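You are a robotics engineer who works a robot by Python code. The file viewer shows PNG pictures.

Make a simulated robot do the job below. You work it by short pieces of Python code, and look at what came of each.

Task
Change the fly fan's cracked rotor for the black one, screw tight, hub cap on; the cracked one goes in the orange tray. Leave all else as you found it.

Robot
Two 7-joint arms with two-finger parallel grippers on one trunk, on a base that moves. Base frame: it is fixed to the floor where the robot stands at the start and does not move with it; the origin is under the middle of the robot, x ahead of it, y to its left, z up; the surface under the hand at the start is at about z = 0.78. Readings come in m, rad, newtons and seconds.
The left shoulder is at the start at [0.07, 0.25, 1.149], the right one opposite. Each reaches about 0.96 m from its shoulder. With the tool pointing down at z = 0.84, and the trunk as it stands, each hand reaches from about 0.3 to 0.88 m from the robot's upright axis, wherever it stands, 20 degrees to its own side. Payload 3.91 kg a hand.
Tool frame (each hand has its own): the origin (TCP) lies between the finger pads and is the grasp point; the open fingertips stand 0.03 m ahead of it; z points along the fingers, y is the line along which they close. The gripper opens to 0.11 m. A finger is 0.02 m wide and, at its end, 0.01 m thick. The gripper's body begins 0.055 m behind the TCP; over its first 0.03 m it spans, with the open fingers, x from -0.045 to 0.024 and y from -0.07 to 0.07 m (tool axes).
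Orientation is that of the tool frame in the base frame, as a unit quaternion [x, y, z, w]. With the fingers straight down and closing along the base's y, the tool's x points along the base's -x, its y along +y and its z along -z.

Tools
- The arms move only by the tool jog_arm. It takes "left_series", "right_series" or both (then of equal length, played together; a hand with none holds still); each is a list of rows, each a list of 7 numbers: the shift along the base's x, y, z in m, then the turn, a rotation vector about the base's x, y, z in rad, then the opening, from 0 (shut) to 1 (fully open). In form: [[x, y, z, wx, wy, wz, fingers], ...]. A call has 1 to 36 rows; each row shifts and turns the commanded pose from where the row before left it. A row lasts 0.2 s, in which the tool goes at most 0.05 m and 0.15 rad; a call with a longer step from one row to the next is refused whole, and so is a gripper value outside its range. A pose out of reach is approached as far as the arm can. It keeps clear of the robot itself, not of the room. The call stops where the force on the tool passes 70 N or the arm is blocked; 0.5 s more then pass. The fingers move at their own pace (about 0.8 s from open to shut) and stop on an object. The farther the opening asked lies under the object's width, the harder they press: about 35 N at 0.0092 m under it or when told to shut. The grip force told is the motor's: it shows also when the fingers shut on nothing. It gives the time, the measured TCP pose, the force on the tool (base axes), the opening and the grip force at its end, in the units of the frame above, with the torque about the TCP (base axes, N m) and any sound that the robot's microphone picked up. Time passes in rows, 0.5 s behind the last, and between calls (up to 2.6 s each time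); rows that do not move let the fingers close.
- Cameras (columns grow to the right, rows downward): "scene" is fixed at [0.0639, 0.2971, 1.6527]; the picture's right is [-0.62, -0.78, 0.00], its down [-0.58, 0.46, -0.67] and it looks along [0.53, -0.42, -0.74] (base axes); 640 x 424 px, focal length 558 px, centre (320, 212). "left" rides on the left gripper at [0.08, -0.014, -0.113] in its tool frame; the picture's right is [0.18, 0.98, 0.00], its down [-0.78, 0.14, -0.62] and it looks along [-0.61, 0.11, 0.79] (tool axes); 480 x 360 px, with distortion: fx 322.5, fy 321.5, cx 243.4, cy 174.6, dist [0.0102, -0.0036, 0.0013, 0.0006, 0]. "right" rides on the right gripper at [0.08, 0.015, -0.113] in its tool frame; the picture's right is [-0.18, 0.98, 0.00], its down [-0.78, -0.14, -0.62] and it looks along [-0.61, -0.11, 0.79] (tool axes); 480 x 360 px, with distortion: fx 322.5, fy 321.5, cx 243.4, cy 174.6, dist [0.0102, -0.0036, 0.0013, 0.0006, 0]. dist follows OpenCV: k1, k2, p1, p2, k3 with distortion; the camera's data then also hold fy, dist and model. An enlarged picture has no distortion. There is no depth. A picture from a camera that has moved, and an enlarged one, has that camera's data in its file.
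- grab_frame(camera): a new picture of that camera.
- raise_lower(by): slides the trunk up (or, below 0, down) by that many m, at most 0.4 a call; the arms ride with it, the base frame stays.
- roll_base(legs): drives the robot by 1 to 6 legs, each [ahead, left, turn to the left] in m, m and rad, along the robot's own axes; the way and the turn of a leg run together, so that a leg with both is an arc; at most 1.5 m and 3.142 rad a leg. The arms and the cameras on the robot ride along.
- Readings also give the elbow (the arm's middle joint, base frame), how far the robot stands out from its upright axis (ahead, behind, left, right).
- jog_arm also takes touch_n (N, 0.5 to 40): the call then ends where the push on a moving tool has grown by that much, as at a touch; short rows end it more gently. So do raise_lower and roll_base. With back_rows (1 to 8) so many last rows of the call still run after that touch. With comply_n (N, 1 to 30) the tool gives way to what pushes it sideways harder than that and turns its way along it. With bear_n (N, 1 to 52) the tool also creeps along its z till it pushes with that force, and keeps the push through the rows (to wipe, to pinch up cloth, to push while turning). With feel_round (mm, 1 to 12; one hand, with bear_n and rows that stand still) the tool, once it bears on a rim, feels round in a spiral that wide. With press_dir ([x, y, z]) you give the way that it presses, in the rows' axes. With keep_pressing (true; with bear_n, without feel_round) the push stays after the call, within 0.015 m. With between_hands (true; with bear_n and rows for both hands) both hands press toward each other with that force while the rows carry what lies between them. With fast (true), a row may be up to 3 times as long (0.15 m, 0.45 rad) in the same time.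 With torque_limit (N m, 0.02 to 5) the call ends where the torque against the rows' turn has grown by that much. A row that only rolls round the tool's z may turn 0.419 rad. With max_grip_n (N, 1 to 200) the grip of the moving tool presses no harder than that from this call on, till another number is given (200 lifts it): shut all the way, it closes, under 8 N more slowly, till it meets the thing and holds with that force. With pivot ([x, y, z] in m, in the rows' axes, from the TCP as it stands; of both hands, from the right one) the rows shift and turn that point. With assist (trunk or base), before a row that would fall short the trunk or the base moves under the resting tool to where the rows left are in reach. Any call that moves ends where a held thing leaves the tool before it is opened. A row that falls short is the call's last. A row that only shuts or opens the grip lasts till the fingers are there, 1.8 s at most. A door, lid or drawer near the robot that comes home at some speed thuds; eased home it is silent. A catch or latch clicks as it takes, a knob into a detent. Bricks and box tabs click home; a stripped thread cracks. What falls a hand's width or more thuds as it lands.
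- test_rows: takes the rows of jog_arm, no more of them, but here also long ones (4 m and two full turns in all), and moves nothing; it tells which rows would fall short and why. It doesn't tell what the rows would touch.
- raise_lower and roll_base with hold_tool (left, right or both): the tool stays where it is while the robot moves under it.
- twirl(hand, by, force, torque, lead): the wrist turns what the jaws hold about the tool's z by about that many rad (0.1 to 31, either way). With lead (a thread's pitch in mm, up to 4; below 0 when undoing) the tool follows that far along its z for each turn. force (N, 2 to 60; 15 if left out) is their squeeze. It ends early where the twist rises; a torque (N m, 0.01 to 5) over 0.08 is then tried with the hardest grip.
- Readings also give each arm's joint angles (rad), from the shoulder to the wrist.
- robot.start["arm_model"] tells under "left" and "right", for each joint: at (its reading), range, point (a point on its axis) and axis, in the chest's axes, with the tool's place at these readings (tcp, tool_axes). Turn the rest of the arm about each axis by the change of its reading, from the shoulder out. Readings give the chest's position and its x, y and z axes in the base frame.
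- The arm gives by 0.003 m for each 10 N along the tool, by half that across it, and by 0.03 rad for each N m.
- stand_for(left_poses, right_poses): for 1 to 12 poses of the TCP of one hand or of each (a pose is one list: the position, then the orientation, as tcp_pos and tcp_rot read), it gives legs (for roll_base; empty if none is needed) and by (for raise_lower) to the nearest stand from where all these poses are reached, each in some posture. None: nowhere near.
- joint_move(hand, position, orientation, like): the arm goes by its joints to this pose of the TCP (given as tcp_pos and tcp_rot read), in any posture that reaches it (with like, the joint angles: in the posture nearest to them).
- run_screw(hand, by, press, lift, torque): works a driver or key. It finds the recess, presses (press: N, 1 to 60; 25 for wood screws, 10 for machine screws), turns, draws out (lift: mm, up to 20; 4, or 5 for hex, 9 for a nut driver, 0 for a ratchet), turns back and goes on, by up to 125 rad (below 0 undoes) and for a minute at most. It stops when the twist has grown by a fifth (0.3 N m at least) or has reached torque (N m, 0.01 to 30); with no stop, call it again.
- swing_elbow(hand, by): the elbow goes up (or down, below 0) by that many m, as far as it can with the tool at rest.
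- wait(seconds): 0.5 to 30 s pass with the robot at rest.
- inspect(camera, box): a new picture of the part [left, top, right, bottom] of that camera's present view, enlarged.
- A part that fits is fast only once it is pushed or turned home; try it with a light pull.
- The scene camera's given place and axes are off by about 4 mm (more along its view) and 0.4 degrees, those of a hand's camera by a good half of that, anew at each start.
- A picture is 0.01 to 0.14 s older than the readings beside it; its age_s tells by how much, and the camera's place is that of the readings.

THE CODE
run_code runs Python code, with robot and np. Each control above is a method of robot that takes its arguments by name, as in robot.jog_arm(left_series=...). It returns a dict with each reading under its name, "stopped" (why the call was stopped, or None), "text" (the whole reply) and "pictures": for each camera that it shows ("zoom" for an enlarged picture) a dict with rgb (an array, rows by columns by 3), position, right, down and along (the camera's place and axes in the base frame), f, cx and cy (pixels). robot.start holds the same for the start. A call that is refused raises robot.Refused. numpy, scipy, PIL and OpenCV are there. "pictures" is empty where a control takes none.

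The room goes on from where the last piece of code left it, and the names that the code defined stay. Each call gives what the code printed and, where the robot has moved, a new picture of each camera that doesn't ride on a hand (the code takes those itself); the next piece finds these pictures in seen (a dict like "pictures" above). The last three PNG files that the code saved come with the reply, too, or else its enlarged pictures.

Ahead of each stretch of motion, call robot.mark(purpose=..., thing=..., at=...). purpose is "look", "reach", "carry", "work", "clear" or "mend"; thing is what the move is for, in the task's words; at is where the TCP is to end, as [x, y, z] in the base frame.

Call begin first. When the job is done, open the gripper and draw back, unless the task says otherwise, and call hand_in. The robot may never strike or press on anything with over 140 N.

Request:
begin()

```text
The code runs in /workdir/runs/start0.
clock: 0.0
left_tcp_pos: [0.5986, 0.0768, 1.1209]
left_tcp_rot: [0.0, 1.0, 0.001, -0.001]
left_contact_force: [0.5, -0.2, 0.5]
left_moment: [0.01, 0.01, 0.01]
left_opening: 0.1101
left_gripper_force: 0.1
left_joint angles: [1.696, 0.422, -1.319, 1.566, -1.456, 1.871, -1.967]
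left_elbow: [0.4391, 0.3929, 1.2011]
right_tcp_pos: [0.4597, -0.4238, 1.1921]
right_tcp_rot: [-0.001, 1.0, 0.001, -0.001]
right_contact_force: [0.6, 0.8, -0.4]
right_moment: [-0.04, -0.02, -0.04]
right_opening: 0.1102
right_gripper_force: 0.2
right_joint angles: [-0.152, 2.143, 0.412, 1.888, -0.965, 1.585, -2.653]
right_elbow: [0.1241, -0.5801, 1.3657]
trunk travel left (down, up): [-0.584, 0.356]
robot x, y, heading: [0.0014, 0.0038, 0.002]
stands out: [0.649, 0.29, 0.473, 0.67]
chest position: [0.0042, -0.0004, 1.1488]
chest axes: [[1.0, 0.0, -0.0035], [0.0, 1.0, 0.0011], [0.0035, -0.0011, 1.0]]
at 0 s; pictures: scene
```

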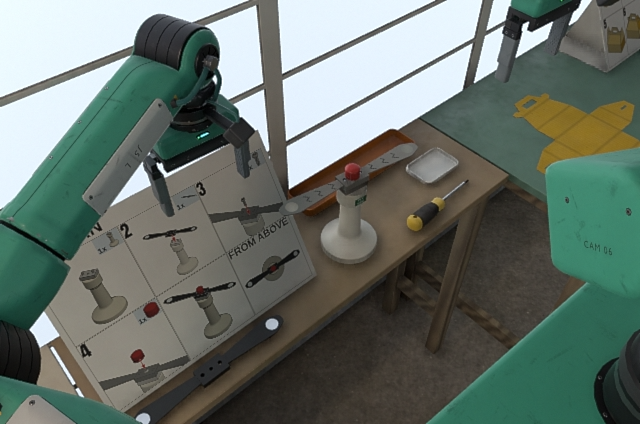

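```python
from PIL import Image
import os
def save(p,name): Image.fromarray(p['rgb']).save(name)
print(robot.start.keys())
print(robot.start['arm_model'])
r=robot.inspect(camera='scene',box=[260,110,480,280]); save(r['pictures']['zoom'],'a.png')
print({k:v for k,v in r['pictures']['zoom'].items() if k!='rgb'}, r['pictures']['zoom']['rgb'].shape)
r=robot.inspect(camera='scene',box=[40,130,330,424]); save(r['pictures']['zoom'],'b.png')
r=robot.grab_frame(camera='left'); save(r['pictures']['left'],'c.png')
r=robot.grab_frame(camera='right'); save(r['pictures']['right'],'d.png')
```

```text
dict_keys(['stopped', 'text', 'clock', 'left_tcp_pos', 'left_tcp_rot', 'left_contact_force', 'left_moment', 'left_opening', 'left_gripper_force', 'left_joint angles', 'left_elbow', 'right_tcp_pos', 'right_tcp_rot', 'right_contact_force', 'right_moment', 'right_opening', 'right_gripper_force', 'right_joint angles', 'right_elbow', 'trunk travel left (down, up)', 'robot x, y, heading', 'stands out', 'chest position', 'chest axes', 'pictures', 'arm_model'])
{'left': {'at': [1.69646, 0.42254, -1.31999, 1.56556, -1.45508, 1.87082, -1.96664], 'range': [[-1.15192, 2.96706], [-0.40143, 2.56563], [-2.56563, 2.56563], [0.03491, 2.51327], [-2.86234, 2.86234], [-2.00713, 2.00713], [-3.00197, 3.00197]], 'point': [[0.066, 0.1757, 0.0004], [0.066, 0.2513, 0.0003], [0.1745, 0.3005, 0.0143], [0.435, 0.3977, 0.053], [0.4965, 0.3017, 0.0907], [0.5888, 0.0801, 0.1659], [0.5891, 0.08, 0.1109]], 'axis': [[0.0, -1.0, 0.0011], [-0.1287, 0.0011, 0.9917], [-0.9044, -0.4103, -0.117], [0.2257, -0.2274, -0.9473], [-0.3668, 0.881, -0.2989], [0.9225, 0.3859, 0.0052], [-0.0061, 0.0012, 1.0]], 'slides': [False, False, False, False, False, False, False], 'tcp': [0.5899, 0.0799, -0.0241], 'tool_axes': [[-1.0, -0.0004, -0.0061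], [-0.0004, 1.0, -0.0012], [0.0061, -0.0012, -1.0]]}, 'right': {'at': [-0.15237, 2.14361, 0.41137, 1.88932, -0.96587, 1.58441, -2.65377], 'range': [[-1.15192, 2.96706], [-0.40143, 2.56563], [-2.56563, 2.56563], [0.03491, 2.51327], [-2.86234, 2.86234], [-2.00713, 2.00713], [-3.00197, 3.00197]], 'point': [[0.066, -0.1731, 0.0008], [0.066, -0.2487, 0.0008], [0.0756, -0.3495, 0.0653], [0.1172, -0.5803, 0.2195], [0.2293, -0.5393, 0.2331], [0.4515, -0.4213, 0.2377], [0.4518, -0.4214, 0.1827]], 'axis': [[0.0, -1.0, 0.0011], [-0.9889, 0.0002, 0.1483], [0.0804, -0.8398, 0.5369], [-0.2812, 0.4977, 0.8205], [0.883, 0.469, 0.0181], [-0.4691, 0.8832, -0.0033], [0.0055, -0.0008, -1.0]], 'slides': [False, False, False, False, False, False, False], 'tcp': [0.4525, -0.4215, 0.0477], 'tool_axes': [[-1.0, -0.0004, -0.0055], [-0.0004, 1.0, -0.0008], [0.0055, -0.0008, -1.0]]}}
{'position': array([0.0639, 0.2971, 1.6527]), 'right': array([-0.624 , -0.7814,  0.    ]), 'down': array([-0.577 ,  0.4608, -0.6743]), 'along': array([ 0.5269, -0.4208, -0.7385]), 'f': 1391.2, 'cx': 195.3, 'cy': 254.4, 'age_s': 0.039} (424, 640, 3)
at 0 s; pictures: b.png, c.png, d.png
```

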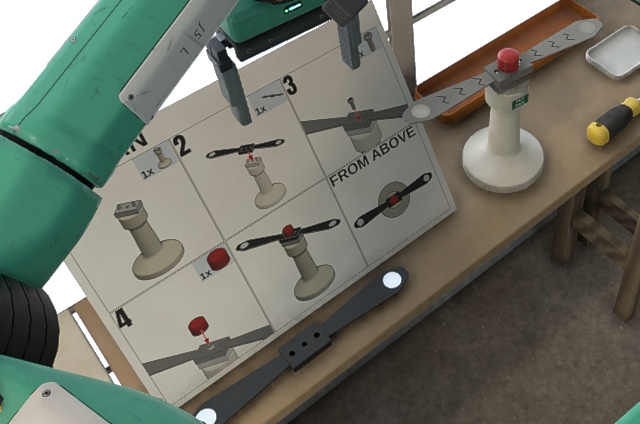

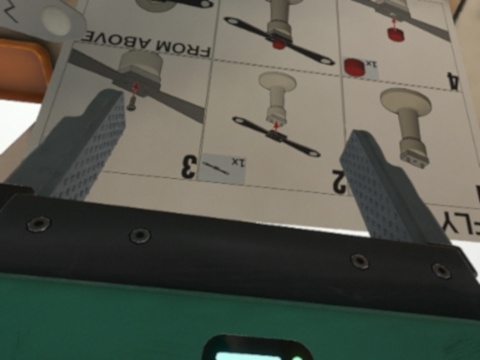

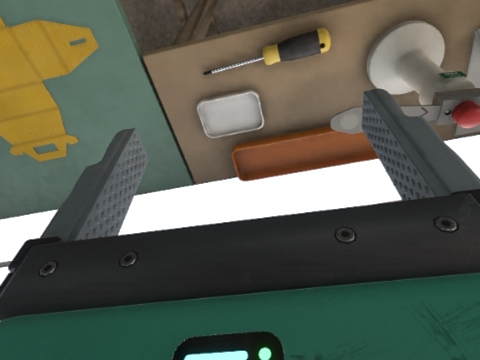

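```python
Z={}
def zoom(cam,box,name):
    r=robot.inspect(camera=cam,box=box); p=r['pictures']['zoom']; save(p,name+'.png'); Z[name]=p; return p
zoom('scene',[300,145,406,215],'hub')
zoom('scene',[180,140,310,240],'i3')
zoom('scene',[130,300,300,424],'blk')
```

```text
at 0 s; pictures: hub.png, i3.png, blk.png
```

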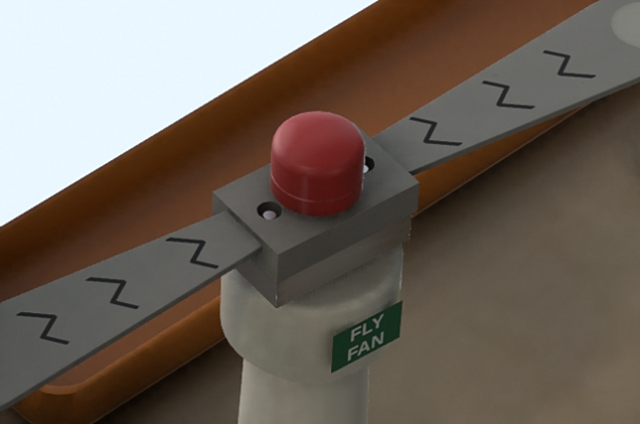

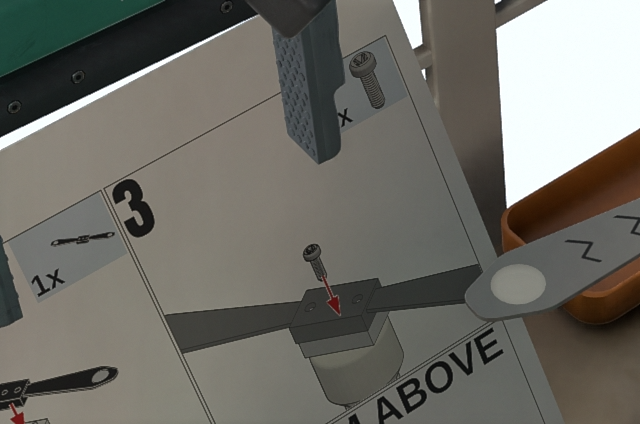

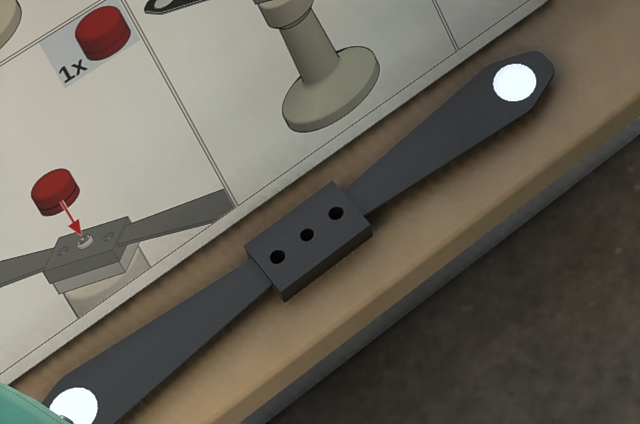

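View /workdir/runs/start0/a.png

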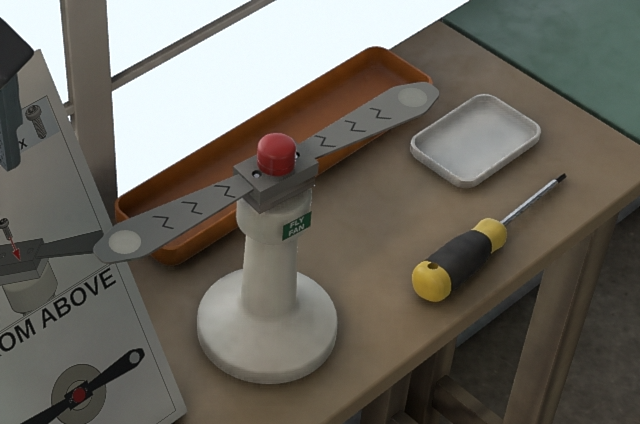

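```python
zoom('scene',[55,215,165,335],'i1')
zoom('scene',[100,295,220,405],'i4')
zoom('right',[180,0,400,165],'rdrv')
```

```text
at 0 s; pictures: i1.png, i4.png, rdrv.png
```

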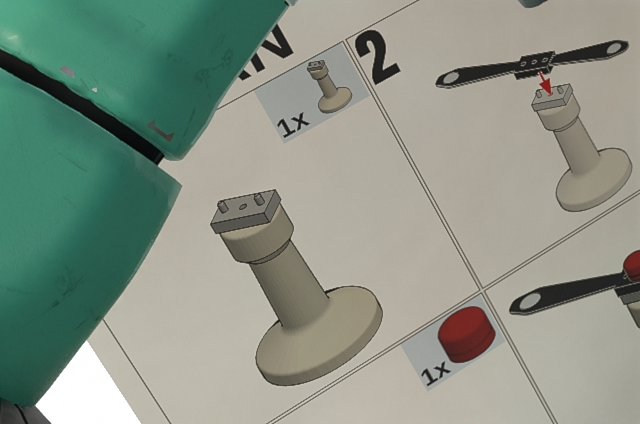

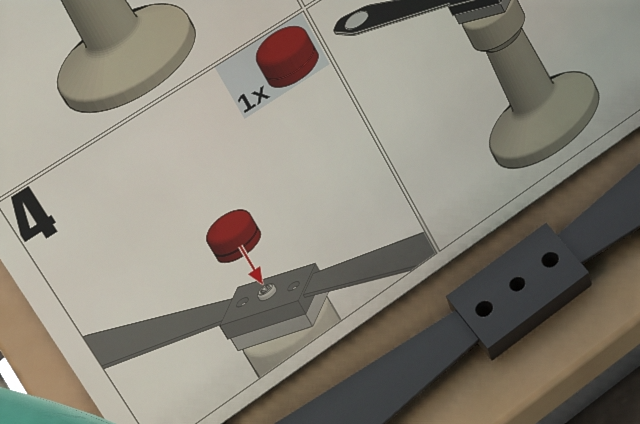

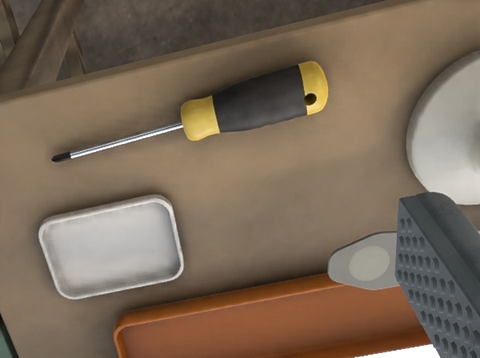

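```python
zoom('right',[340,10,480,150],'rfan')
zoom('scene',[390,140,496,240],'sdrv')
zoom('left',[60,0,460,200],'lins')
print(robot.start['text'])
```

```text
clock: 0.0
left_tcp_pos: [0.5986, 0.0768, 1.1209]
left_tcp_rot: [0.0, 1.0, 0.001, -0.001]
left_contact_force: [0.5, -0.2, 0.5]
left_moment: [0.01, 0.01, 0.01]
left_opening: 0.1101
left_gripper_force: 0.1
left_joint angles: [1.696, 0.422, -1.319, 1.566, -1.456, 1.871, -1.967]
left_elbow: [0.4391, 0.3929, 1.2011]
right_tcp_pos: [0.4597, -0.4238, 1.1921]
right_tcp_rot: [-0.001, 1.0, 0.001, -0.001]
right_contact_force: [0.6, 0.8, -0.4]
right_moment: [-0.04, -0.02, -0.04]
right_opening: 0.1102
right_gripper_force: 0.2
right_joint angles: [-0.152, 2.143, 0.412, 1.888, -0.965, 1.585, -2.653]
right_elbow: [0.1241, -0.5801, 1.3657]
trunk travel left (down, up): [-0.584, 0.356]
robot x, y, heading: [0.0014, 0.0038, 0.002]
stands out: [0.649, 0.29, 0.473, 0.67]
chest position: [0.0042, -0.0004, 1.1488]
chest axes: [[1.0, 0.0, -0.0035], [0.0, 1.0, 0.0011], [0.0035, -0.0011, 1.0]]
at 0 s; pictures: rfan.png, sdrv.png, lins.png
```

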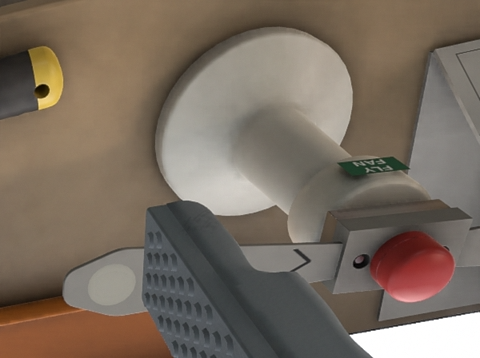

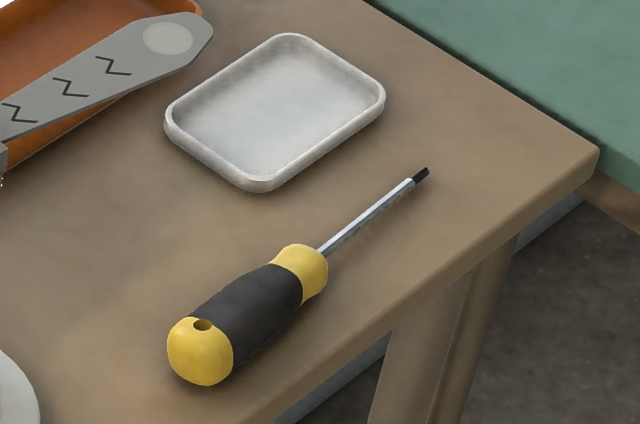

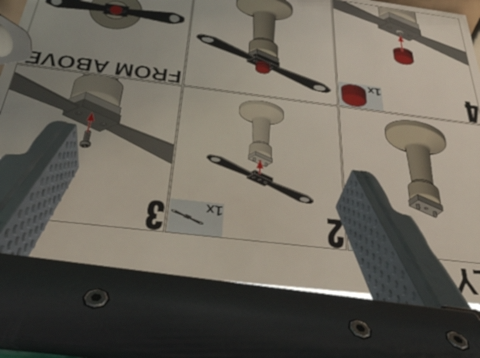

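```python
from scipy.spatial.transform import Rotation as R
import cv2
np.set_printoptions(precision=4,suppress=True,linewidth=150)
def ray(p,u,v):
    if p.get('dist') is not None:
        K=np.array([[p['f'],0,p['cx']],[0,p.get('fy',p['f']),p['cy']],[0,0,1]])
        x,y=cv2.undistortPoints(np.array([[[u,v]]],float),K,np.array(p['dist'],float))[0,0]
    else:
        x=(u-p['cx'])/p['f'];y=(v-p['cy'])/p.get('fy',p['f'])
    d=np.array(p['along'])+x*np.array(p['right'])+y*np.array(p['down'])
    return np.array(p['position'],float),d/np.linalg.norm(d)
def onz(p,u,v,z):
    o,d=ray(p,u,v);return o+d*(z-o[2])/d[2]
def tri(*obs):
    A=np.zeros((3,3));b=np.zeros(3);rs=[]
    for p,u,v in obs:
        o,d=ray(p,u,v);M=np.eye(3)-np.outer(d,d);A+=M;b+=M@o;rs.append((o,M))
    X=np.linalg.solve(A,b)
    return X,[round(float(np.linalg.norm(M@(X-o))),4) for o,M in rs]
def proj(p,X):
    d=np.array(X)-p['position'];z=d@p['along']
    return np.array([p['cx']+p['f']*(d@p['right'])/z,p['cy']+p.get('fy',p['f'])*(d@p['down'])/z])
S=robot.start['pictures']['scene']
print({k:v for k,v in Z['rdrv'].items() if k!='rgb'})
print('tip',tri((Z['sdrv'],428,171),(Z['rdrv'],52,159)))
print('hole',tri((Z['sdrv'],203,325),(Z['rdrv'],310,99)))
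print('shaft base',tri((Z['sdrv'],320,252),(Z['rdrv'],183,125)))
print('cap top',tri((Z['hub'],317,140),(Z['rfan'],422,272)))
print('blade dot',tri((Z['sdrv'],168,38),(Z['rfan'],112,285)))
print('hub corner near right',tri((Z['hub'],418,181),(Z['rfan'],349,231)))
print('hub corner near left',tri((Z['hub'],277,254),(Z['rfan'],471,218)))
for n,uv in dict(h1=(277,257),h2=(307,235),h3=(336,213),c1=(246,246),c2=(333,181),c3=(372,226),c4=(283,292),d1=(515,82),d2=(73,408)).items():
    print(n,onz(Z['blk'],*uv,0.792))
```

```text
{'position': array([ 0.3802, -0.4098,  1.3049]), 'right': array([0.1773, 0.9842, 0.0015]), 'down': array([ 0.7763, -0.1409,  0.6144]), 'along': array([ 0.6049, -0.1078, -0.789 ]), 'f': 699.1, 'cx': 139.4, 'cy': 379.3, 'age_s': 0.029}
tip (array([ 0.5524, -0.5081,  0.7918]), [0.0043, 0.0043])
hole (array([ 0.5351, -0.3218,  0.8164]), [0.004, 0.004])
shaft base (array([ 0.5395, -0.4086,  0.8069]), [0.0047, 0.0047])
cap top (array([ 0.5879, -0.193 ,  0.9852]), [0.0016, 0.0016])
blade dot (array([ 0.5795, -0.3197,  0.9673]), [0.003, 0.003])
hub corner near right (array([ 0.5713, -0.2179,  0.9674]), [0.0027, 0.0027])
hub corner near left (array([ 0.5747, -0.1664,  0.9667]), [0.0027, 0.0027])
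h1 [0.5143 0.1855 0.792 ]
h2 [0.5151 0.1682 0.792 ]
h3 [0.5163 0.1511 0.792 ]
c1 [0.5286 0.1943 0.792 ]
c2 [0.532  0.1431 0.792 ]
c3 [0.4994 0.141  0.792 ]
c4 [0.497  0.1924 0.792 ]
d1 [0.5216 0.0399 0.792 ]
d2 [0.5083 0.296  0.792 ]
at 0 s; pictures: none, as the robot has not moved
```

```python
b=zoom('scene',[40,130,330,424],'b'); a=zoom('scene',[260,110,480,280],'a')
L0=robot.grab_frame(camera='left')['pictures']['left']; R0=robot.grab_frame(camera='right')['pictures']['right']
print({k:v for k,v in L0.items() if k!='rgb'})
print('cap icon',tri((b,218,259),(Z['lins'],354,95)))
print('cap4',tri((b,198,326),(Z['lins'],403,56)))
print('3',tri((b,290,87),(Z['lins'],155,214)))
print('2',tri((b,182,144),(Z['lins'],335,233)))
print('4',tri((b,124,318),(Z['lins'],469,108)))
print('from above cap',tri((b,394,200),(Z['lins'],117,9)))
print('board bottom right',onz(b,456,211,0.78),'bottom left',onz(b,160,418,0.78))
print('table near edge',onz(S,510,175,0.78),onz(S,200,412,0.78),'far corner',onz(S,419,119,0.78))
for n,uv in dict(o1=(116,203),o2=(377,45),o3=(436,78),o4=(168,262)).items(): print(n,onz(a,*uv,0.80))
for n,uv in dict(w1=(409,148),w2=(483,93),w3=(543,128),w4=(465,186)).items(): print(n,onz(a,*uv,0.792))
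print('white (right cam)',[onz(R0,*uv,0.792) for uv in [(196,100),(258,90),(264,128),(204,139)]])
print('orange (right cam)',[onz(R0,*uv,0.80) for uv in [(231,145),(238,181),(330,128),(375,158)]])
print('table corner',tri((S,510,175),(R0,142,55)),tri((S,419,119),(R0,194,184)))
print('base',onz(a,267,320,0.79),onz(Z['rfan'],255,120,0.79))
```

```text
{'position': array([0.5191, 0.0617, 1.2318]), 'right': array([-0.1778,  0.9841,  0.0012]), 'down': array([0.7763, 0.1395, 0.6148]), 'along': array([ 0.6048,  0.1103, -0.7887]), 'f': 322.5, 'cx': 243.4, 'cy': 174.6, 'fy': 321.5, 'dist': array([ 0.0102, -0.0036,  0.0013,  0.0006,  0.    ]), 'model': 'radial', 'age_s': 0.048}
cap icon (array([0.6193, 0.2038, 0.8798]), [0.0005, 0.0005])
cap4 (array([0.5886, 0.256 , 0.831 ]), [0.0004, 0.0004])
3 (array([0.7039, 0.043 , 0.9866]), [0.0015, 0.0015])
2 (array([0.6878, 0.1817, 1.0003]), [0.001, 0.001])
4 (array([0.613 , 0.3149, 0.8804]), [0.0011, 0.0011])
from above cap (array([ 0.5991, -0.0207,  0.8228]), [0.0006, 0.0006])
board bottom right [ 0.5607 -0.0903  0.78  ] bottom left [0.5452 0.3357 0.78  ]
table near edge [ 0.5075 -0.6055  0.78  ] [0.4683 0.2192 0.78  ] far corner [ 0.7781 -0.5899  0.78  ]
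o1 [ 0.7615 -0.1729  0.8   ]
o2 [ 0.7764 -0.4956  0.8   ]
o3 [ 0.7065 -0.5052  0.8   ]
o4 [ 0.6797 -0.1659  0.8   ]
w1 [ 0.6593 -0.4247  0.792 ]
w2 [ 0.6698 -0.5318  0.792 ]
w3 [ 0.602  -0.5391  0.792 ]
w4 [ 0.5939 -0.4289  0.792 ]
white (right cam) [array([ 0.5996, -0.5308,  0.792 ]), array([ 0.6006, -0.4239,  0.792 ]), array([ 0.6744, -0.4241,  0.792 ]), array([ 0.6777, -0.5369,  0.792 ])]
orange (right cam) [array([ 0.6946, -0.489 ,  0.8   ]), array([ 0.7815, -0.4924,  0.8   ]), array([ 0.6908, -0.3082,  0.8   ]), array([ 0.7723, -0.225 ,  0.8   ])]
table corner (array([ 0.5081, -0.5965,  0.7877]), [0.0046, 0.0046]) (array([ 0.7783, -0.5856,  0.7866]), [0.0043, 0.0043])
base [ 0.5875 -0.1949  0.79  ] [ 0.5887 -0.1869  0.79  ]
at 0 s; pictures: b.png, a.png
```

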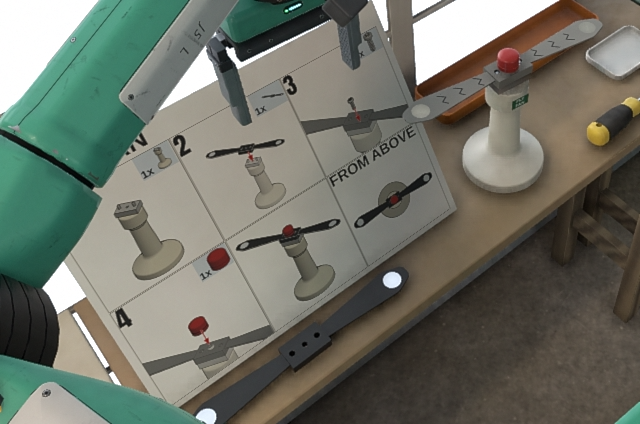

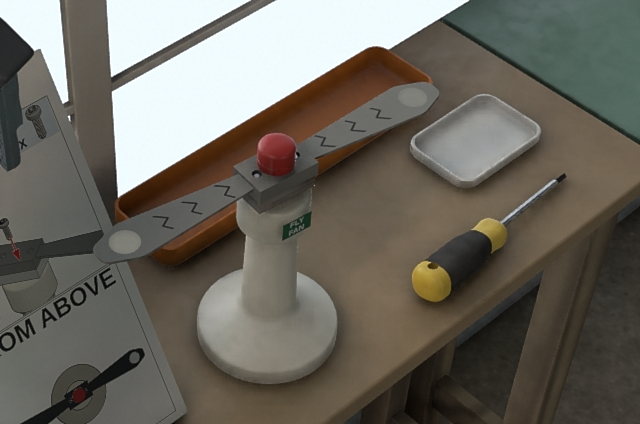

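```python
from scipy.spatial.transform import Slerp
from scipy.interpolate import CubicSpline, PchipInterpolator
from scipy.optimize import least_squares
ST=dict(robot.start)
def upd(r):
    for k,v in r.items():
        if k not in('pictures',): ST[k]=v
    return r
def pose(h): return np.array(ST[h+'_tcp_pos'],float),R.from_quat(ST[h+'_tcp_rot'])
def unit(v): v=np.array(v,float); return v/np.linalg.norm(v)
def ori(z,x):
    z=unit(z);x=np.array(x,float);x=unit(x-z*(x@z));return R.from_matrix(np.c_[x,np.cross(z,x),z])
def dirv(az,el): az,el=np.radians([az,el]);return np.array([np.cos(el)*np.cos(az),np.cos(el)*np.sin(az),np.sin(el)])
def down(az): return ori([0,0,-1],dirv(az,0))
def P7(p,Q): return [float(v) for v in p]+[float(v) for v in Q.as_quat()]
def keyrows(h,keys):
    p,Q=pose(h);out=[]
    for (p2,Q2,g) in keys:
        out.append([float(v) for v in np.r_[np.array(p2)-p,(Q2*Q.inv()).as_rotvec(),g]]);p,Q=np.array(p2),Q2
    return out
print(robot.start['left_tcp_rot'],robot.start['left_tcp_pos'])
FAN=np.array([0.588,-0.193])
zl=dirv(-25,-25)
Lhold=(np.r_[FAN,0.86]-0.012*zl, ori(zl,[0,0,-1]))
Lhold2=(np.r_[FAN,0.86]-0.012*zl, ori(zl,[0,0,1]))
for Lh in (Lhold,Lhold2):
    print(robot.test_rows(left_series=keyrows('left',[(Lh[0]-0.1*zl,Lh[1],.7),(Lh[0],Lh[1],.7),(Lh[0]-0.1*zl,Lh[1],.7),([0.47,-0.15,1.22],down(180),.6),([0.47,-0.15,1.15],down(180),.6),([0.588,-0.193,1.17],down(180),.6)]))['text'])
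zr=dirv(45,-15)
print(robot.test_rows(right_series=keyrows('right',[([0.588,-0.193,1.0],down(90),.5),([0.635,-0.48,0.82],down(90),.5),([0.54,-0.385,0.815],down(90),.5),([0.47,-0.17,1.10],ori([0,1,0],[0,0,1]),.5),(np.r_[FAN,0.87]-0.1*zr,ori(zr,[0,0,1]),.7),(np.r_[FAN,0.87]-0.01*zr,ori(zr,[0,0,1]),.7),([0.588,-0.193,1.0],down(90),.5),([0.73,-0.33,0.82],down(90),.5),([0.515,0.168,0.81],down(93),.5)]))['text'])
print(robot.stand_for(left_poses=[P7(*Lhold),P7([0.588,-0.193,1.2],down(180)),P7([0.47,-0.15,1.22],down(180))],right_poses=[P7([0.73,-0.33,0.82],down(90)),P7([0.515,0.168,0.81],down(93)),P7([0.47,-0.17,1.10],ori([0,1,0],[0,0,1]))])['text'])
```

```text
[0.0, 1.0, 0.001, -0.001] [0.5986, 0.0768, 1.1209]
every row is in reach
every row is in reach
right hand would fall short: row 5, 6, 7, 8, 9 (row 5: joint 1, 7 at its end (1 is at the shoulder); short by 0.048 m and 0.175 rad; another posture of the arm reaches the last pose; with assist the robot looks for a place from which the rows are in reach)
legs: [[0.15, 0.0, 0.0]]
by: 0.0
at 0 s; pictures: scene
```

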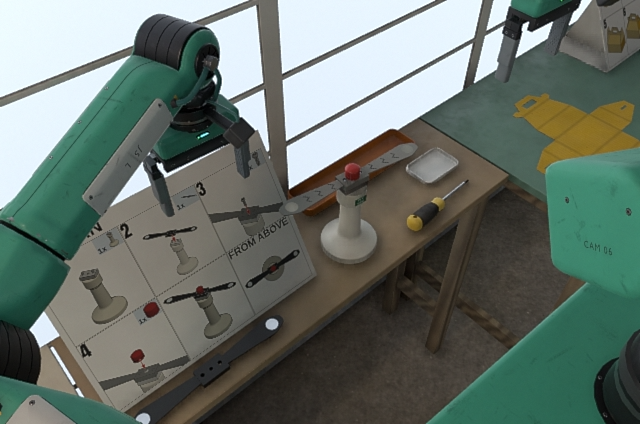

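```python
AM=robot.start['arm_model']
def fk(h,q,chest=None,pts=False):
    m=AM[h];Rm=np.eye(3);t=np.zeros(3);P=[]
    for i in range(7):
        a=np.array(m['axis'][i]);p=np.array(m['point'][i])
        P.append(Rm@p+t)
        Ri=R.from_rotvec(a/np.linalg.norm(a)*(q[i]-m['at'][i])).as_matrix()
        t=t+Rm@(p-Ri@p);Rm=Rm@Ri
    c=np.array(ST['chest position']) if chest is None else np.array(chest)
    C=np.array(ST['chest axes']).T
    pos=c+C@(Rm@np.array(m['tcp'])+t);Q=C@Rm@np.array(m['tool_axes']).T
    if pts: return [c+C@p for p in P]+[pos]
    return pos,R.from_matrix(Q)
def ik(h,p,Q,q0,chest=None,w=0.002):
    rg=np.array(AM[h]['range']);q0=np.clip(q0,rg[:,0]+1e-3,rg[:,1]-1e-3)
    def f(q):
        a,B=fk(h,q,chest);return np.r_[a-p,0.3*(B*Q.inv()).as_rotvec(),w*(q-q0)]
    s=least_squares(f,q0,bounds=(rg[:,0],rg[:,1]),max_nfev=60)
    return s.x,np.linalg.norm(s.fun[:6])
def track(h,keys,chest=None,n=5,q=None):
    q=np.array(ST[h+'_joint angles']) if q is None else q;p,Q=fk(h,q,chest)
    for k in keys:
        p2,Q2=np.array(k[0]),k[1];rv=(Q2*Q.inv()).as_rotvec();em=0
        for s in np.linspace(0,1,n+1)[1:]:
            q,e=ik(h,p+(p2-p)*s,R.from_rotvec(rv*s)*Q,q,chest);em=max(em,e)
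        p,Q=p2,Q2;print(np.round(p,3),np.round(q,2),'err %.4f/%.4f'%(e,em),'elbow',np.round(fk(h,q,chest,True)[3],2))
    return q
print(fk('left',ST['left_joint angles'])[0],fk('right',ST['right_joint angles'])[0])
RK=[([0.588,-0.193,1.0],down(90),.5),([0.635,-0.48,0.82],down(90),.5),([0.54,-0.385,0.815],down(90),.5),([0.47,-0.17,1.10],ori([0,1,0],[0,0,1]),.5),(np.r_[FAN,0.87]-0.1*zr,ori(zr,[0,0,1]),.7),(np.r_[FAN,0.87]-0.01*zr,ori(zr,[0,0,1]),.7),([0.588,-0.193,1.0],down(90),.5),([0.73,-0.33,0.82],down(90),.5),([0.515,0.168,0.81],down(93),.5)]
track('right',RK)
for Lh in (Lhold,Lhold2):
    print();track('left',[(Lh[0]-0.1*zl,Lh[1],.7),(Lh[0],Lh[1],.7),([0.47,-0.15,1.22],down(180),.6),([0.47,-0.15,1.15],down(180),.6),([0.588,-0.193,1.17],down(180),.6)])
for kw in [dict(left_poses=[P7([0.588,-0.193,1.2],down(180))]),dict(left_poses=[P7([0.588,-0.193,1.16],down(180))]),dict(right_poses=[P7([0.73,-0.33,0.82],down(90))]),dict(right_poses=[P7([0.515,0.168,0.81],down(93))])]:
    print(kw,robot.stand_for(**kw)['text'])
```

```text
[0.5939 0.0792 1.1228] [ 0.457  -0.4221  1.195 ]
[ 0.588 -0.193  1.   ] [-0.99  2.57  0.87  1.76 -1.13  1.17 -0.66] err 0.0000/0.0000 elbow [ 0.36 -0.45  1.33]
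[ 0.635 -0.48   0.82 ] [-1.15  2.44  0.33  1.35 -0.86  0.8  -1.43] err 0.0001/0.0001 elbow [ 0.36 -0.5   1.26]
[ 0.54  -0.385  0.815] [-0.98  2.57  0.14  1.8  -0.99  0.52 -1.07] err 0.0000/0.0000 elbow [ 0.36 -0.46  1.32]
[ 0.47 -0.17  1.1 ] [-1.15  1.95  0.93  2.1   0.32  0.76 -1.99] err 0.0000/0.0000 elbow [ 0.22 -0.62  1.2 ]
[ 0.52  -0.261  0.896] [-1.15  1.87  0.5   2.09  1.21  0.35 -3.  ] err 0.0371/0.0371 elbow [ 0.19 -0.63  1.18]
[ 0.581 -0.2    0.873] [-1.13  2.57  0.16  1.88  1.73  0.89 -3.  ] err 0.0554/0.0580 elbow [ 0.38 -0.46  1.27]
[ 0.588 -0.193  1.   ] [-0.98  2.57  0.86  2.11  1.5  -1.03 -3.  ] err 0.1394/0.1394 elbow [ 0.36 -0.45  1.33]
[ 0.73 -0.33  0.82] [-1.15  2.57  0.33  1.71  0.98 -0.31 -3.  ] err 0.1699/0.1699 elbow [ 0.39 -0.46  1.27]
[0.515 0.168 0.81 ] [-1.15  2.57  0.96  2.23  1.42 -0.7  -3.  ] err 0.2922/0.2922 elbow [ 0.39 -0.45  1.28]

[ 0.496 -0.15   0.907] [ 1.7  -0.07 -2.13  1.99 -2.86  1.38 -1.03] err 0.0001/0.0001 elbow [0.47 0.21 1.19]
[ 0.578 -0.188  0.865] [ 1.68 -0.17 -2.24  1.67 -2.86  1.13 -0.98] err 0.0000/0.0000 elbow [0.46 0.17 1.18]
[ 0.47 -0.15  1.22] [ 2.07 -0.05 -1.47  1.36 -1.09  1.73 -1.66] err 0.0000/0.0000 elbow [0.42 0.21 1.34]
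[ 0.47 -0.15  1.15] [ 1.98 -0.03 -1.53  1.47 -1.16  1.63 -1.62] err 0.0000/0.0000 elbow [0.44 0.22 1.31]
[ 0.588 -0.193  1.17 ] [ 1.96 -0.25 -1.58  0.88 -1.21  1.73 -1.99] err 0.0000/0.0000 elbow [0.42 0.13 1.29]

[ 0.496 -0.15   0.907] [ 1.7  -0.07 -2.13  1.99 -2.86  1.38  2.11] err 0.0002/0.0002 elbow [0.47 0.21 1.19]
[ 0.578 -0.188  0.865] [ 1.69 -0.17 -2.24  1.67 -2.86  1.13  2.17] err 0.0000/0.0000 elbow [0.46 0.17 1.18]
[ 0.47 -0.15  1.22] [ 2.91 -0.4  -2.57  1.44 -2.86 -1.25  0.58] err 0.0279/0.0279 elbow [0.17 0.08 1.5 ]
[ 0.47 -0.15  1.15] [ 2.85 -0.4  -2.55  1.57 -2.86 -1.07  0.56] err 0.0371/0.0371 elbow [0.19 0.08 1.49]
[ 0.588 -0.193  1.17 ] [ 2.64 -0.4  -2.57  1.28 -2.86 -1.11  0.58] err 0.0986/0.0986 elbow [0.26 0.08 1.46]
{'left_poses': [[0.588, -0.193, 1.2, 6.123233995736766e-17, 1.0, 0.0, 0.0]]} legs: [[0.075, -0.075, 0.0]]
by: 0.1
{'left_poses': [[0.588, -0.193, 1.16, 6.123233995736766e-17, 1.0, 0.0, 0.0]]} legs: [[0.075, -0.075, 0.0]]
by: 0.0
{'right_poses': [[0.73, -0.33, 0.82, 0.7071067811865475, 0.7071067811865475, 0.0, 0.0]]} legs: [[0.075, 0.0, 0.0]]
by: 0.0
{'right_poses': [[0.515, 0.168, 0.81, 0.688354575693754, 0.7253743710122875, 0.0, 0.0]]} legs: []
by: -0.1
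at 0 s; pictures: scene
```

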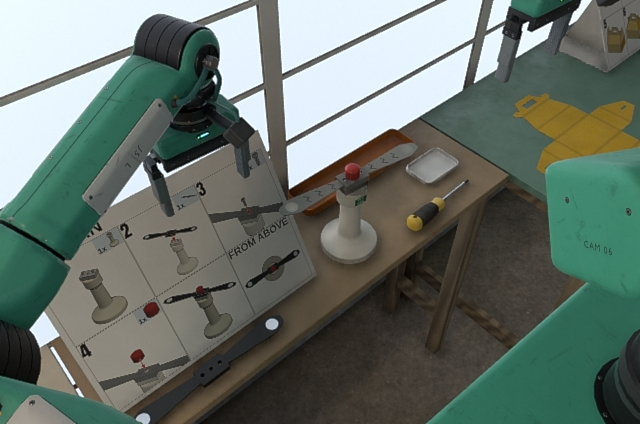

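```python
rng=np.random.default_rng(0)
def sols(h,p,Q,n=40):
    rg=np.array(AM[h]['range']);out=[]
    for i in range(n):
        q,e=ik(h,np.array(p),Q,rng.uniform(rg[:,0],rg[:,1]),w=0.0005)
        if e<1e-3: out.append((np.min(np.minimum(q-rg[:,0],rg[:,1]-q)),q))
    out.sort(key=lambda t:-t[0])
    for m,q in out[:10]: print(round(m,2),np.round(q,2),'elbow',np.round(fk(h,q,None,True)[3],2))
    return out
o=sols('right',[0.57,-0.25,1.12],down(90));print()
o=sols('right',[0.515,0.168,0.81],down(93));print()
o=sols('right',np.r_[FAN,0.87]-0.01*zr,ori(zr,[0,0,1]));print()
o=sols('right',[0.47,-0.17,1.10],ori([0,1,0],[0,0,1]))
```

```text
0.36 [ 2.05  0.82 -1.79  1.75 -1.23  1.64 -0.67] elbow [ 0.33 -0.53  1.28]
0.33 [ 2.35  0.72 -2.23  1.75  2.11 -1.41  2.36] elbow [ 0.3  -0.5   1.36]
0.22 [ 1.83  0.83 -1.51  1.75 -1.35  1.79 -0.62] elbow [ 0.34 -0.53  1.22]
0.2 [-0.93  2.36  1.12  1.75 -1.14  1.52 -0.71] elbow [ 0.31 -0.52  1.32]
0.2 [-0.92  2.36  1.11  1.75  2.01 -1.52  2.42] elbow [ 0.31 -0.52  1.32]
0.17 [ 1.77  0.83 -1.41  1.75  1.76 -1.84  2.53] elbow [ 0.35 -0.53  1.21]
0.16 [-0.82  2.41  0.96  1.75 -1.05  1.43 -0.76] elbow [ 0.3  -0.5   1.35]
0.16 [-0.82  2.41  0.96  1.75 -1.05  1.43 -0.76] elbow [ 0.3  -0.5   1.35]
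0.13 [-0.77  2.44  0.89  1.75  2.13 -1.39  2.36] elbow [ 0.3  -0.5   1.37]
0.06 [ 1.62  0.8  -1.22  1.75  1.68 -1.95  2.55] elbow [ 0.36 -0.52  1.17]

0.32 [ 1.23 -0.08 -1.55  1.34 -1.91  1.54 -0.19] elbow [ 0.44 -0.2   1.02]
0.31 [ 1.33 -0.09 -1.68  1.34 -1.78  1.44 -0.16] elbow [ 0.46 -0.19  1.05]
0.31 [ 1.11 -0.1  -1.4   1.34 -2.07  1.66 -0.24] elbow [ 0.43 -0.19  0.98]
0.28 [ 1.49 -0.12 -1.87  1.34 -1.59  1.27 -0.14] elbow [ 0.46 -0.18  1.11]
0.27 [ 1.52 -0.13 -1.92  1.34 -1.54  1.23 -0.14] elbow [ 0.46 -0.18  1.12]
0.26 [ 1.55 -0.14 -1.96  1.34 -1.5   1.19 -0.14] elbow [ 0.46 -0.17  1.13]
0.25 [ 1.57 -0.15 -1.98  1.34 -1.48  1.18 -0.15] elbow [ 0.46 -0.17  1.14]
0.25 [ 1.58 -0.15 -1.99  1.34 -1.46  1.17 -0.15] elbow [ 0.46 -0.17  1.14]
0.23 [ 1.6  -0.17 -2.02  1.34 -1.43  1.13 -0.15] elbow [ 0.46 -0.17  1.15]
0.21 [ 1.65 -0.19 -2.08  1.34 -1.36  1.09 -0.16] elbow [ 0.46 -0.16  1.17]

0.52 [ 0.08  0.12  0.13  2.    1.07 -1.14  2.33] elbow [ 0.12 -0.3   0.76]
0.52 [ 1.31  1.1  -1.91  2.    2.05  0.28  2.37] elbow [ 0.26 -0.6   1.09]
0.52 [ 0.67  1.09 -1.13  2.    0.32 -0.12 -2.39] elbow [ 0.2  -0.59  1.  ]
0.52 [ 0.09  0.53 -0.17  2.   -1.96  0.75 -0.58] elbow [ 0.12 -0.45  0.8 ]
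0.52 [ 0.08  0.14  0.12  2.   -2.07  1.13 -0.81] elbow [ 0.12 -0.31  0.76]
0.52 [ 0.07  0.27  0.03  2.   -2.02  1.   -0.73] elbow [ 0.12 -0.36  0.77]
0.52 [ 0.15  0.72 -0.35  2.   -1.94  0.54 -0.45] elbow [ 0.13 -0.51  0.85]
0.52 [ 0.1   0.6  -0.23  2.   -1.95  0.68 -0.54] elbow [ 0.12 -0.47  0.82]
0.52 [ 0.21  0.82 -0.47  2.   -1.96  0.44 -0.36] elbow [ 0.15 -0.53  0.88]
0.52 [ 0.75  1.1  -1.22  2.    0.01 -0.11 -2.05] elbow [ 0.21 -0.6   1.01]

0.41 [ 0.41  0.66 -0.11  2.1   2.13 -1.17  2.36] elbow [ 0.21 -0.49  0.87]
0.41 [ 0.46  0.86 -0.28  2.1   2.3  -1.    2.21] elbow [ 0.21 -0.55  0.92]
0.41 [ 0.5   0.93 -0.36  2.1  -0.77  0.94 -0.99] elbow [ 0.2  -0.57  0.94]
0.41 [ 0.7   1.11 -0.66  2.1  -0.5   0.81 -1.23] elbow [ 0.2  -0.6   1.02]
0.41 [ 0.67  1.1  -0.62  2.1  -0.53  0.82 -1.2 ] elbow [ 0.2  -0.6   1.01]
0.41 [ 0.45  0.83 -0.25  2.1  -0.87  1.03 -0.9 ] elbow [ 0.21 -0.54  0.91]
0.41 [ 0.48  0.88 -0.31  2.1  -0.81  0.98 -0.95] elbow [ 0.21 -0.55  0.93]
0.41 [ 1.02  1.22 -1.07  2.1  -0.24  0.74 -1.47] elbow [ 0.21 -0.62  1.08]
0.41 [ 0.43  0.77 -0.2   2.1  -0.93  1.08 -0.85] elbow [ 0.21 -0.52  0.89]
0.41 [ 1.9   1.22 -2.1   2.1   0.26  0.75 -1.93] elbow [ 0.22 -0.62  1.19]
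at 0 s; pictures: none, as the robot has not moved
```

```python
def tilt(th,az=266.2):  # hand leaning toward its camera side
    Q=down(az);ax=np.cross([0,0,1],dirv(az,0));return R.from_rotvec(ax*np.radians(th))*Q
print(tilt(35).as_matrix())
p1=np.array([0.55,-0.28,1.15]);q0=np.array(ST['right_joint angles'])
RK=[([0.588,-0.193,1.0],down(266)),([0.635,-0.48,0.82],down(266)),([0.54,-0.385,0.815],down(275)),([0.47,-0.17,1.08],tilt(70,275)),([0.588,-0.23,0.98],tilt(35)),([0.73,-0.36,0.82],tilt(35,273)),([0.55,-0.2,1.05],down(270)),([0.515,0.168,0.81],down(273)),([0.588,-0.193,1.0],down(266))]
for seed in ([1.9,0.9,-1.7,1.75,-1.23,1.64,2.4],[1.9,0.9,-1.7,1.75,1.9,-1.64,-0.7]):
    q,e=ik('right',p1,down(266),np.array(seed));print('q',q,e)
    for s in np.linspace(0,1,7):
        a_,B=fk('right',q0+(q-q0)*s);print('   ',a_,B.as_matrix()[:,2])
    track('right',RK,q=q)
```

```text
[[-0.0543 -0.9978  0.038 ]
 [-0.8174  0.0663  0.5723]
 [-0.5736 -0.     -0.8192]]
q [ 2.0323  0.9001 -1.6818  1.7768 -1.2374  1.7575  2.5328] 3.1848738372405265e-06
    [ 0.457  -0.4221  1.195 ] [ 0.0026  0.0018 -1.    ]
    [ 0.4248 -0.5007  1.1717] [ 0.0652  0.1563 -0.9855]
    [ 0.4238 -0.5173  1.1221] [ 0.0857  0.3248 -0.9419]
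    [ 0.4566 -0.4781  1.0843] [ 0.0463  0.4374 -0.8981]
    [ 0.5004 -0.4054  1.0795] [-0.0266  0.433  -0.901 ]
    [ 0.5331 -0.3298  1.1048] [-0.0612  0.2818 -0.9575]
    [ 0.55 -0.28  1.15] [ 0.  0. -1.]
[ 0.588 -0.193  1.   ] [ 1.8   0.72 -1.78  1.76 -1.41  1.49  2.66] err 0.0000/0.0000 elbow [ 0.38 -0.5   1.22]
[ 0.635 -0.48   0.82 ] [ 1.54  1.01 -1.89  1.35 -1.51  1.22  1.98] err 0.0000/0.0000 elbow [ 0.3  -0.58  1.13]
[ 0.54  -0.385  0.815] [ 1.56  1.1  -1.94  1.8  -1.67  1.21  2.2 ] err 0.0000/0.0000 elbow [ 0.27 -0.6   1.14]
[ 0.47 -0.17  1.08] [ 1.5   1.21 -1.5   2.07 -0.5   0.86  1.91] err 0.0000/0.0000 elbow [ 0.23 -0.62  1.14]
[ 0.588 -0.23   0.98 ] [ 1.68  1.01 -1.75  1.77 -1.07  1.05  2.25] err 0.0000/0.0000 elbow [ 0.3  -0.58  1.17]
[ 0.73 -0.36  0.82] [ 1.36  0.7  -1.68  0.82 -0.88  1.29  1.46] err 0.0000/0.0000 elbow [ 0.38 -0.49  1.08]
[ 0.55 -0.2   1.05] [ 1.97  0.76 -1.84  1.87 -1.3   1.5   2.63] err 0.0000/0.0000 elbow [ 0.35 -0.51  1.26]
[0.515 0.168 0.81 ] [ 1.37 -0.09 -1.72  1.34 -1.74  1.4   2.99] err 0.0000/0.0001 elbow [ 0.46 -0.19  1.07]
[ 0.588 -0.193  1.   ] [ 1.64  0.73 -1.56  1.76 -1.51  1.62  2.67] err 0.0000/0.0000 elbow [ 0.38 -0.5   1.17]
q [ 2.0281  0.9005 -1.676   1.7765  1.9022 -1.7605 -0.6084] 2.6718427934196613e-06
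    [ 0.457  -0.4221  1.195 ] [ 0.0026  0.0018 -1.    ]
    [ 0.4943 -0.4009  1.2465] [ 0.4305  0.6808 -0.5926]
    [ 0.5518 -0.4573  1.3237] [0.7591 0.6402 0.1179]
    [ 0.6265 -0.5211  1.3053] [0.941  0.2118 0.264 ]
    [ 0.6906 -0.4679  1.2142] [ 0.9755  0.1055 -0.1928]
    [ 0.6635 -0.3424  1.1445] [ 0.6259  0.2171 -0.749 ]
    [ 0.55 -0.28  1.15] [ 0.  0. -1.]
[ 0.588 -0.193  1.   ] [ 1.8   0.72 -1.77  1.76  1.73 -1.49 -0.48] err 0.0000/0.0000 elbow [ 0.38 -0.5   1.22]
[ 0.635 -0.48   0.82 ] [ 1.53  1.01 -1.89  1.35  1.63 -1.23 -1.16] err 0.0000/0.0000 elbow [ 0.3  -0.58  1.13]
[ 0.54  -0.385  0.815] [ 1.55  1.1  -1.93  1.8   1.47 -1.21 -0.94] err 0.0000/0.0000 elbow [ 0.27 -0.6   1.14]
[ 0.47 -0.17  1.08] [ 1.5   1.21 -1.5   2.07  2.64 -0.86 -1.23] err 0.0000/0.0000 elbow [ 0.23 -0.62  1.14]
[ 0.588 -0.23   0.98 ] [ 1.67  1.01 -1.74  1.77  2.07 -1.05 -0.89] err 0.0000/0.0000 elbow [ 0.3  -0.58  1.17]
[ 0.73 -0.36  0.82] [ 1.36  0.7  -1.68  0.82  2.25 -1.3  -1.68] err 0.0000/0.0000 elbow [ 0.38 -0.49  1.08]
[ 0.55 -0.2   1.05] [ 1.96  0.76 -1.84  1.87  1.84 -1.5  -0.52] err 0.0000/0.0000 elbow [ 0.35 -0.51  1.26]
[0.515 0.168 0.81 ] [ 1.53 -0.14 -1.93  1.34  1.62 -1.22 -0.14] err 0.0000/0.0000 elbow [ 0.46 -0.18  1.13]
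[ 0.588 -0.193  1.   ] [ 1.88  0.7  -1.88  1.76  1.78 -1.43 -0.49] err 0.0000/0.0000 elbow [ 0.38 -0.49  1.24]
at 0 s; pictures: none, as the robot has not moved
```

```python
def show(r,h=None):
    print('stopped:',r.get('stopped'),'clock',r.get('clock'))
    for hh in (['left','right'] if h is None else [h]):
        print(' ',hh,r[hh+'_tcp_pos'],r[hh+'_tcp_rot'],'F',r[hh+'_contact_force'],'M',r[hh+'_moment'],'open',r[hh+'_opening'],'grip',r[hh+'_gripper_force'],'\n    q',r[hh+'_joint angles'],'elb',r[hh+'_elbow'])
    base=set(robot.start.keys())
    for k in r:
        if k not in base: print('  ',k,r[k])
PICS={}
def grab(cam,name):
    p=robot.grab_frame(camera=cam)['pictures'][cam];save(p,name+'.png');PICS[name]=p;p['st']=dict(ST);return p
def zoom(cam,box,name):
    r=robot.inspect(camera=cam,box=[int(round(v)) for v in box]); p=r['pictures']['zoom']; save(p,name+'.png'); Z[name]=p; p['st']=dict(ST);p['cam']=cam; return p
qb,e=ik('right',p1,down(266),np.array([1.9,0.9,-1.7,1.75,1.9,-1.64,-0.7]))
robot.mark(purpose='reach',thing='hub cap',at=[0.588,-0.193,1.0])
r=upd(robot.joint_move(hand='right',position=[0.56,-0.28,1.15],orientation=[float(v) for v in down(266).as_quat()],like=[float(v) for v in qb]))
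print(r['text'])
grab('right','r1');
```

```text
clock: 6.3
left_tcp_pos: [0.5987, 0.077, 1.1208]
left_tcp_rot: [0.0, 1.0, 0.001, -0.001]
left_contact_force: [0.0, -0.4, -0.5]
left_moment: [0.02, -0.02, -0.01]
left_opening: 0.1101
left_gripper_force: 0.1
left_joint angles: [1.698, 0.422, -1.321, 1.567, -1.452, 1.871, -1.965]
left_elbow: [0.4397, 0.398, 1.1996]
right_tcp_pos: [0.5585, -0.2814, 1.1493]
right_tcp_rot: [-0.682, 0.731, 0.001, -0.001]
right_contact_force: [-0.3, -0.1, 0.8]
right_moment: [-0.01, 0.01, 0.01]
right_opening: 0.1102
right_gripper_force: 0.1
right_joint angles: [1.972, 0.89, -1.599, 1.758, 1.874, -1.799, -0.604]
right_elbow: [0.317, -0.5483, 1.2502]
trunk travel left (down, up): [-0.584, 0.356]
robot x, y, heading: [0.0014, 0.0038, 0.002]
stands out: [0.649, 0.29, 0.473, 0.623]
chest position: [0.0045, -0.0009, 1.1495]
chest axes: [[1.0, 0.0, -0.0042], [0.0, 1.0, 0.0008], [0.0042, -0.0008, 1.0]]
at 6 s; pictures: scene, r1.png
```

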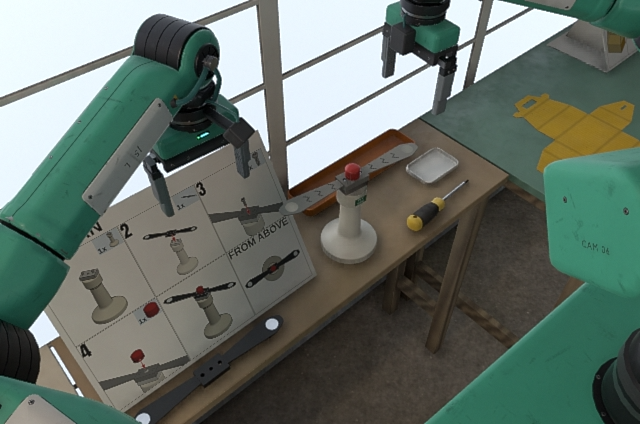

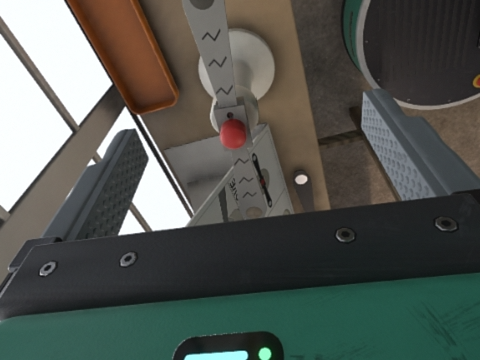

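```python
zoom('right',[190,90,275,154],'r1hub')
zoom('right',[150,0,310,120],'r1base')
zoom('scene',[365,20,475,125],'s1fing');
```

```text
at 6 s; pictures: r1hub.png, r1base.png, s1fing.png
```

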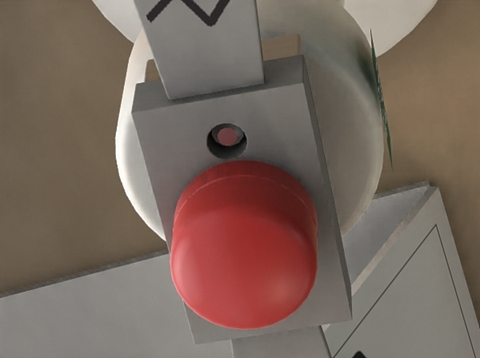

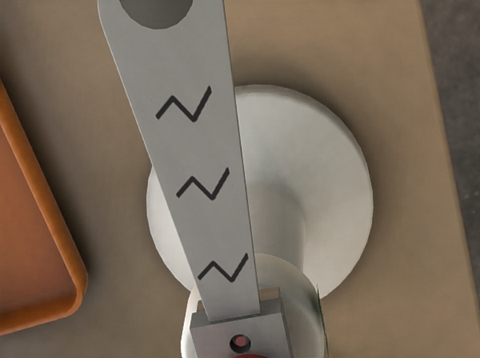

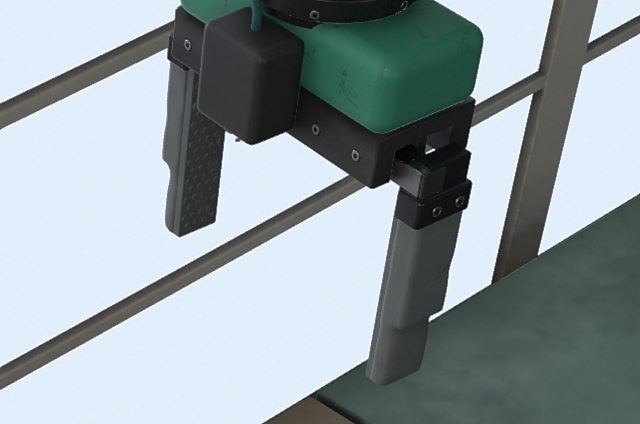

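```python
zoom('right',[90,115,170,175],'rf1')
zoom('right',[335,80,415,140],'rf2')
zoom('scene',[135,135,265,225],'s1lfing');
```

```text
at 6 s; pictures: rf1.png, rf2.png, s1lfing.png
```

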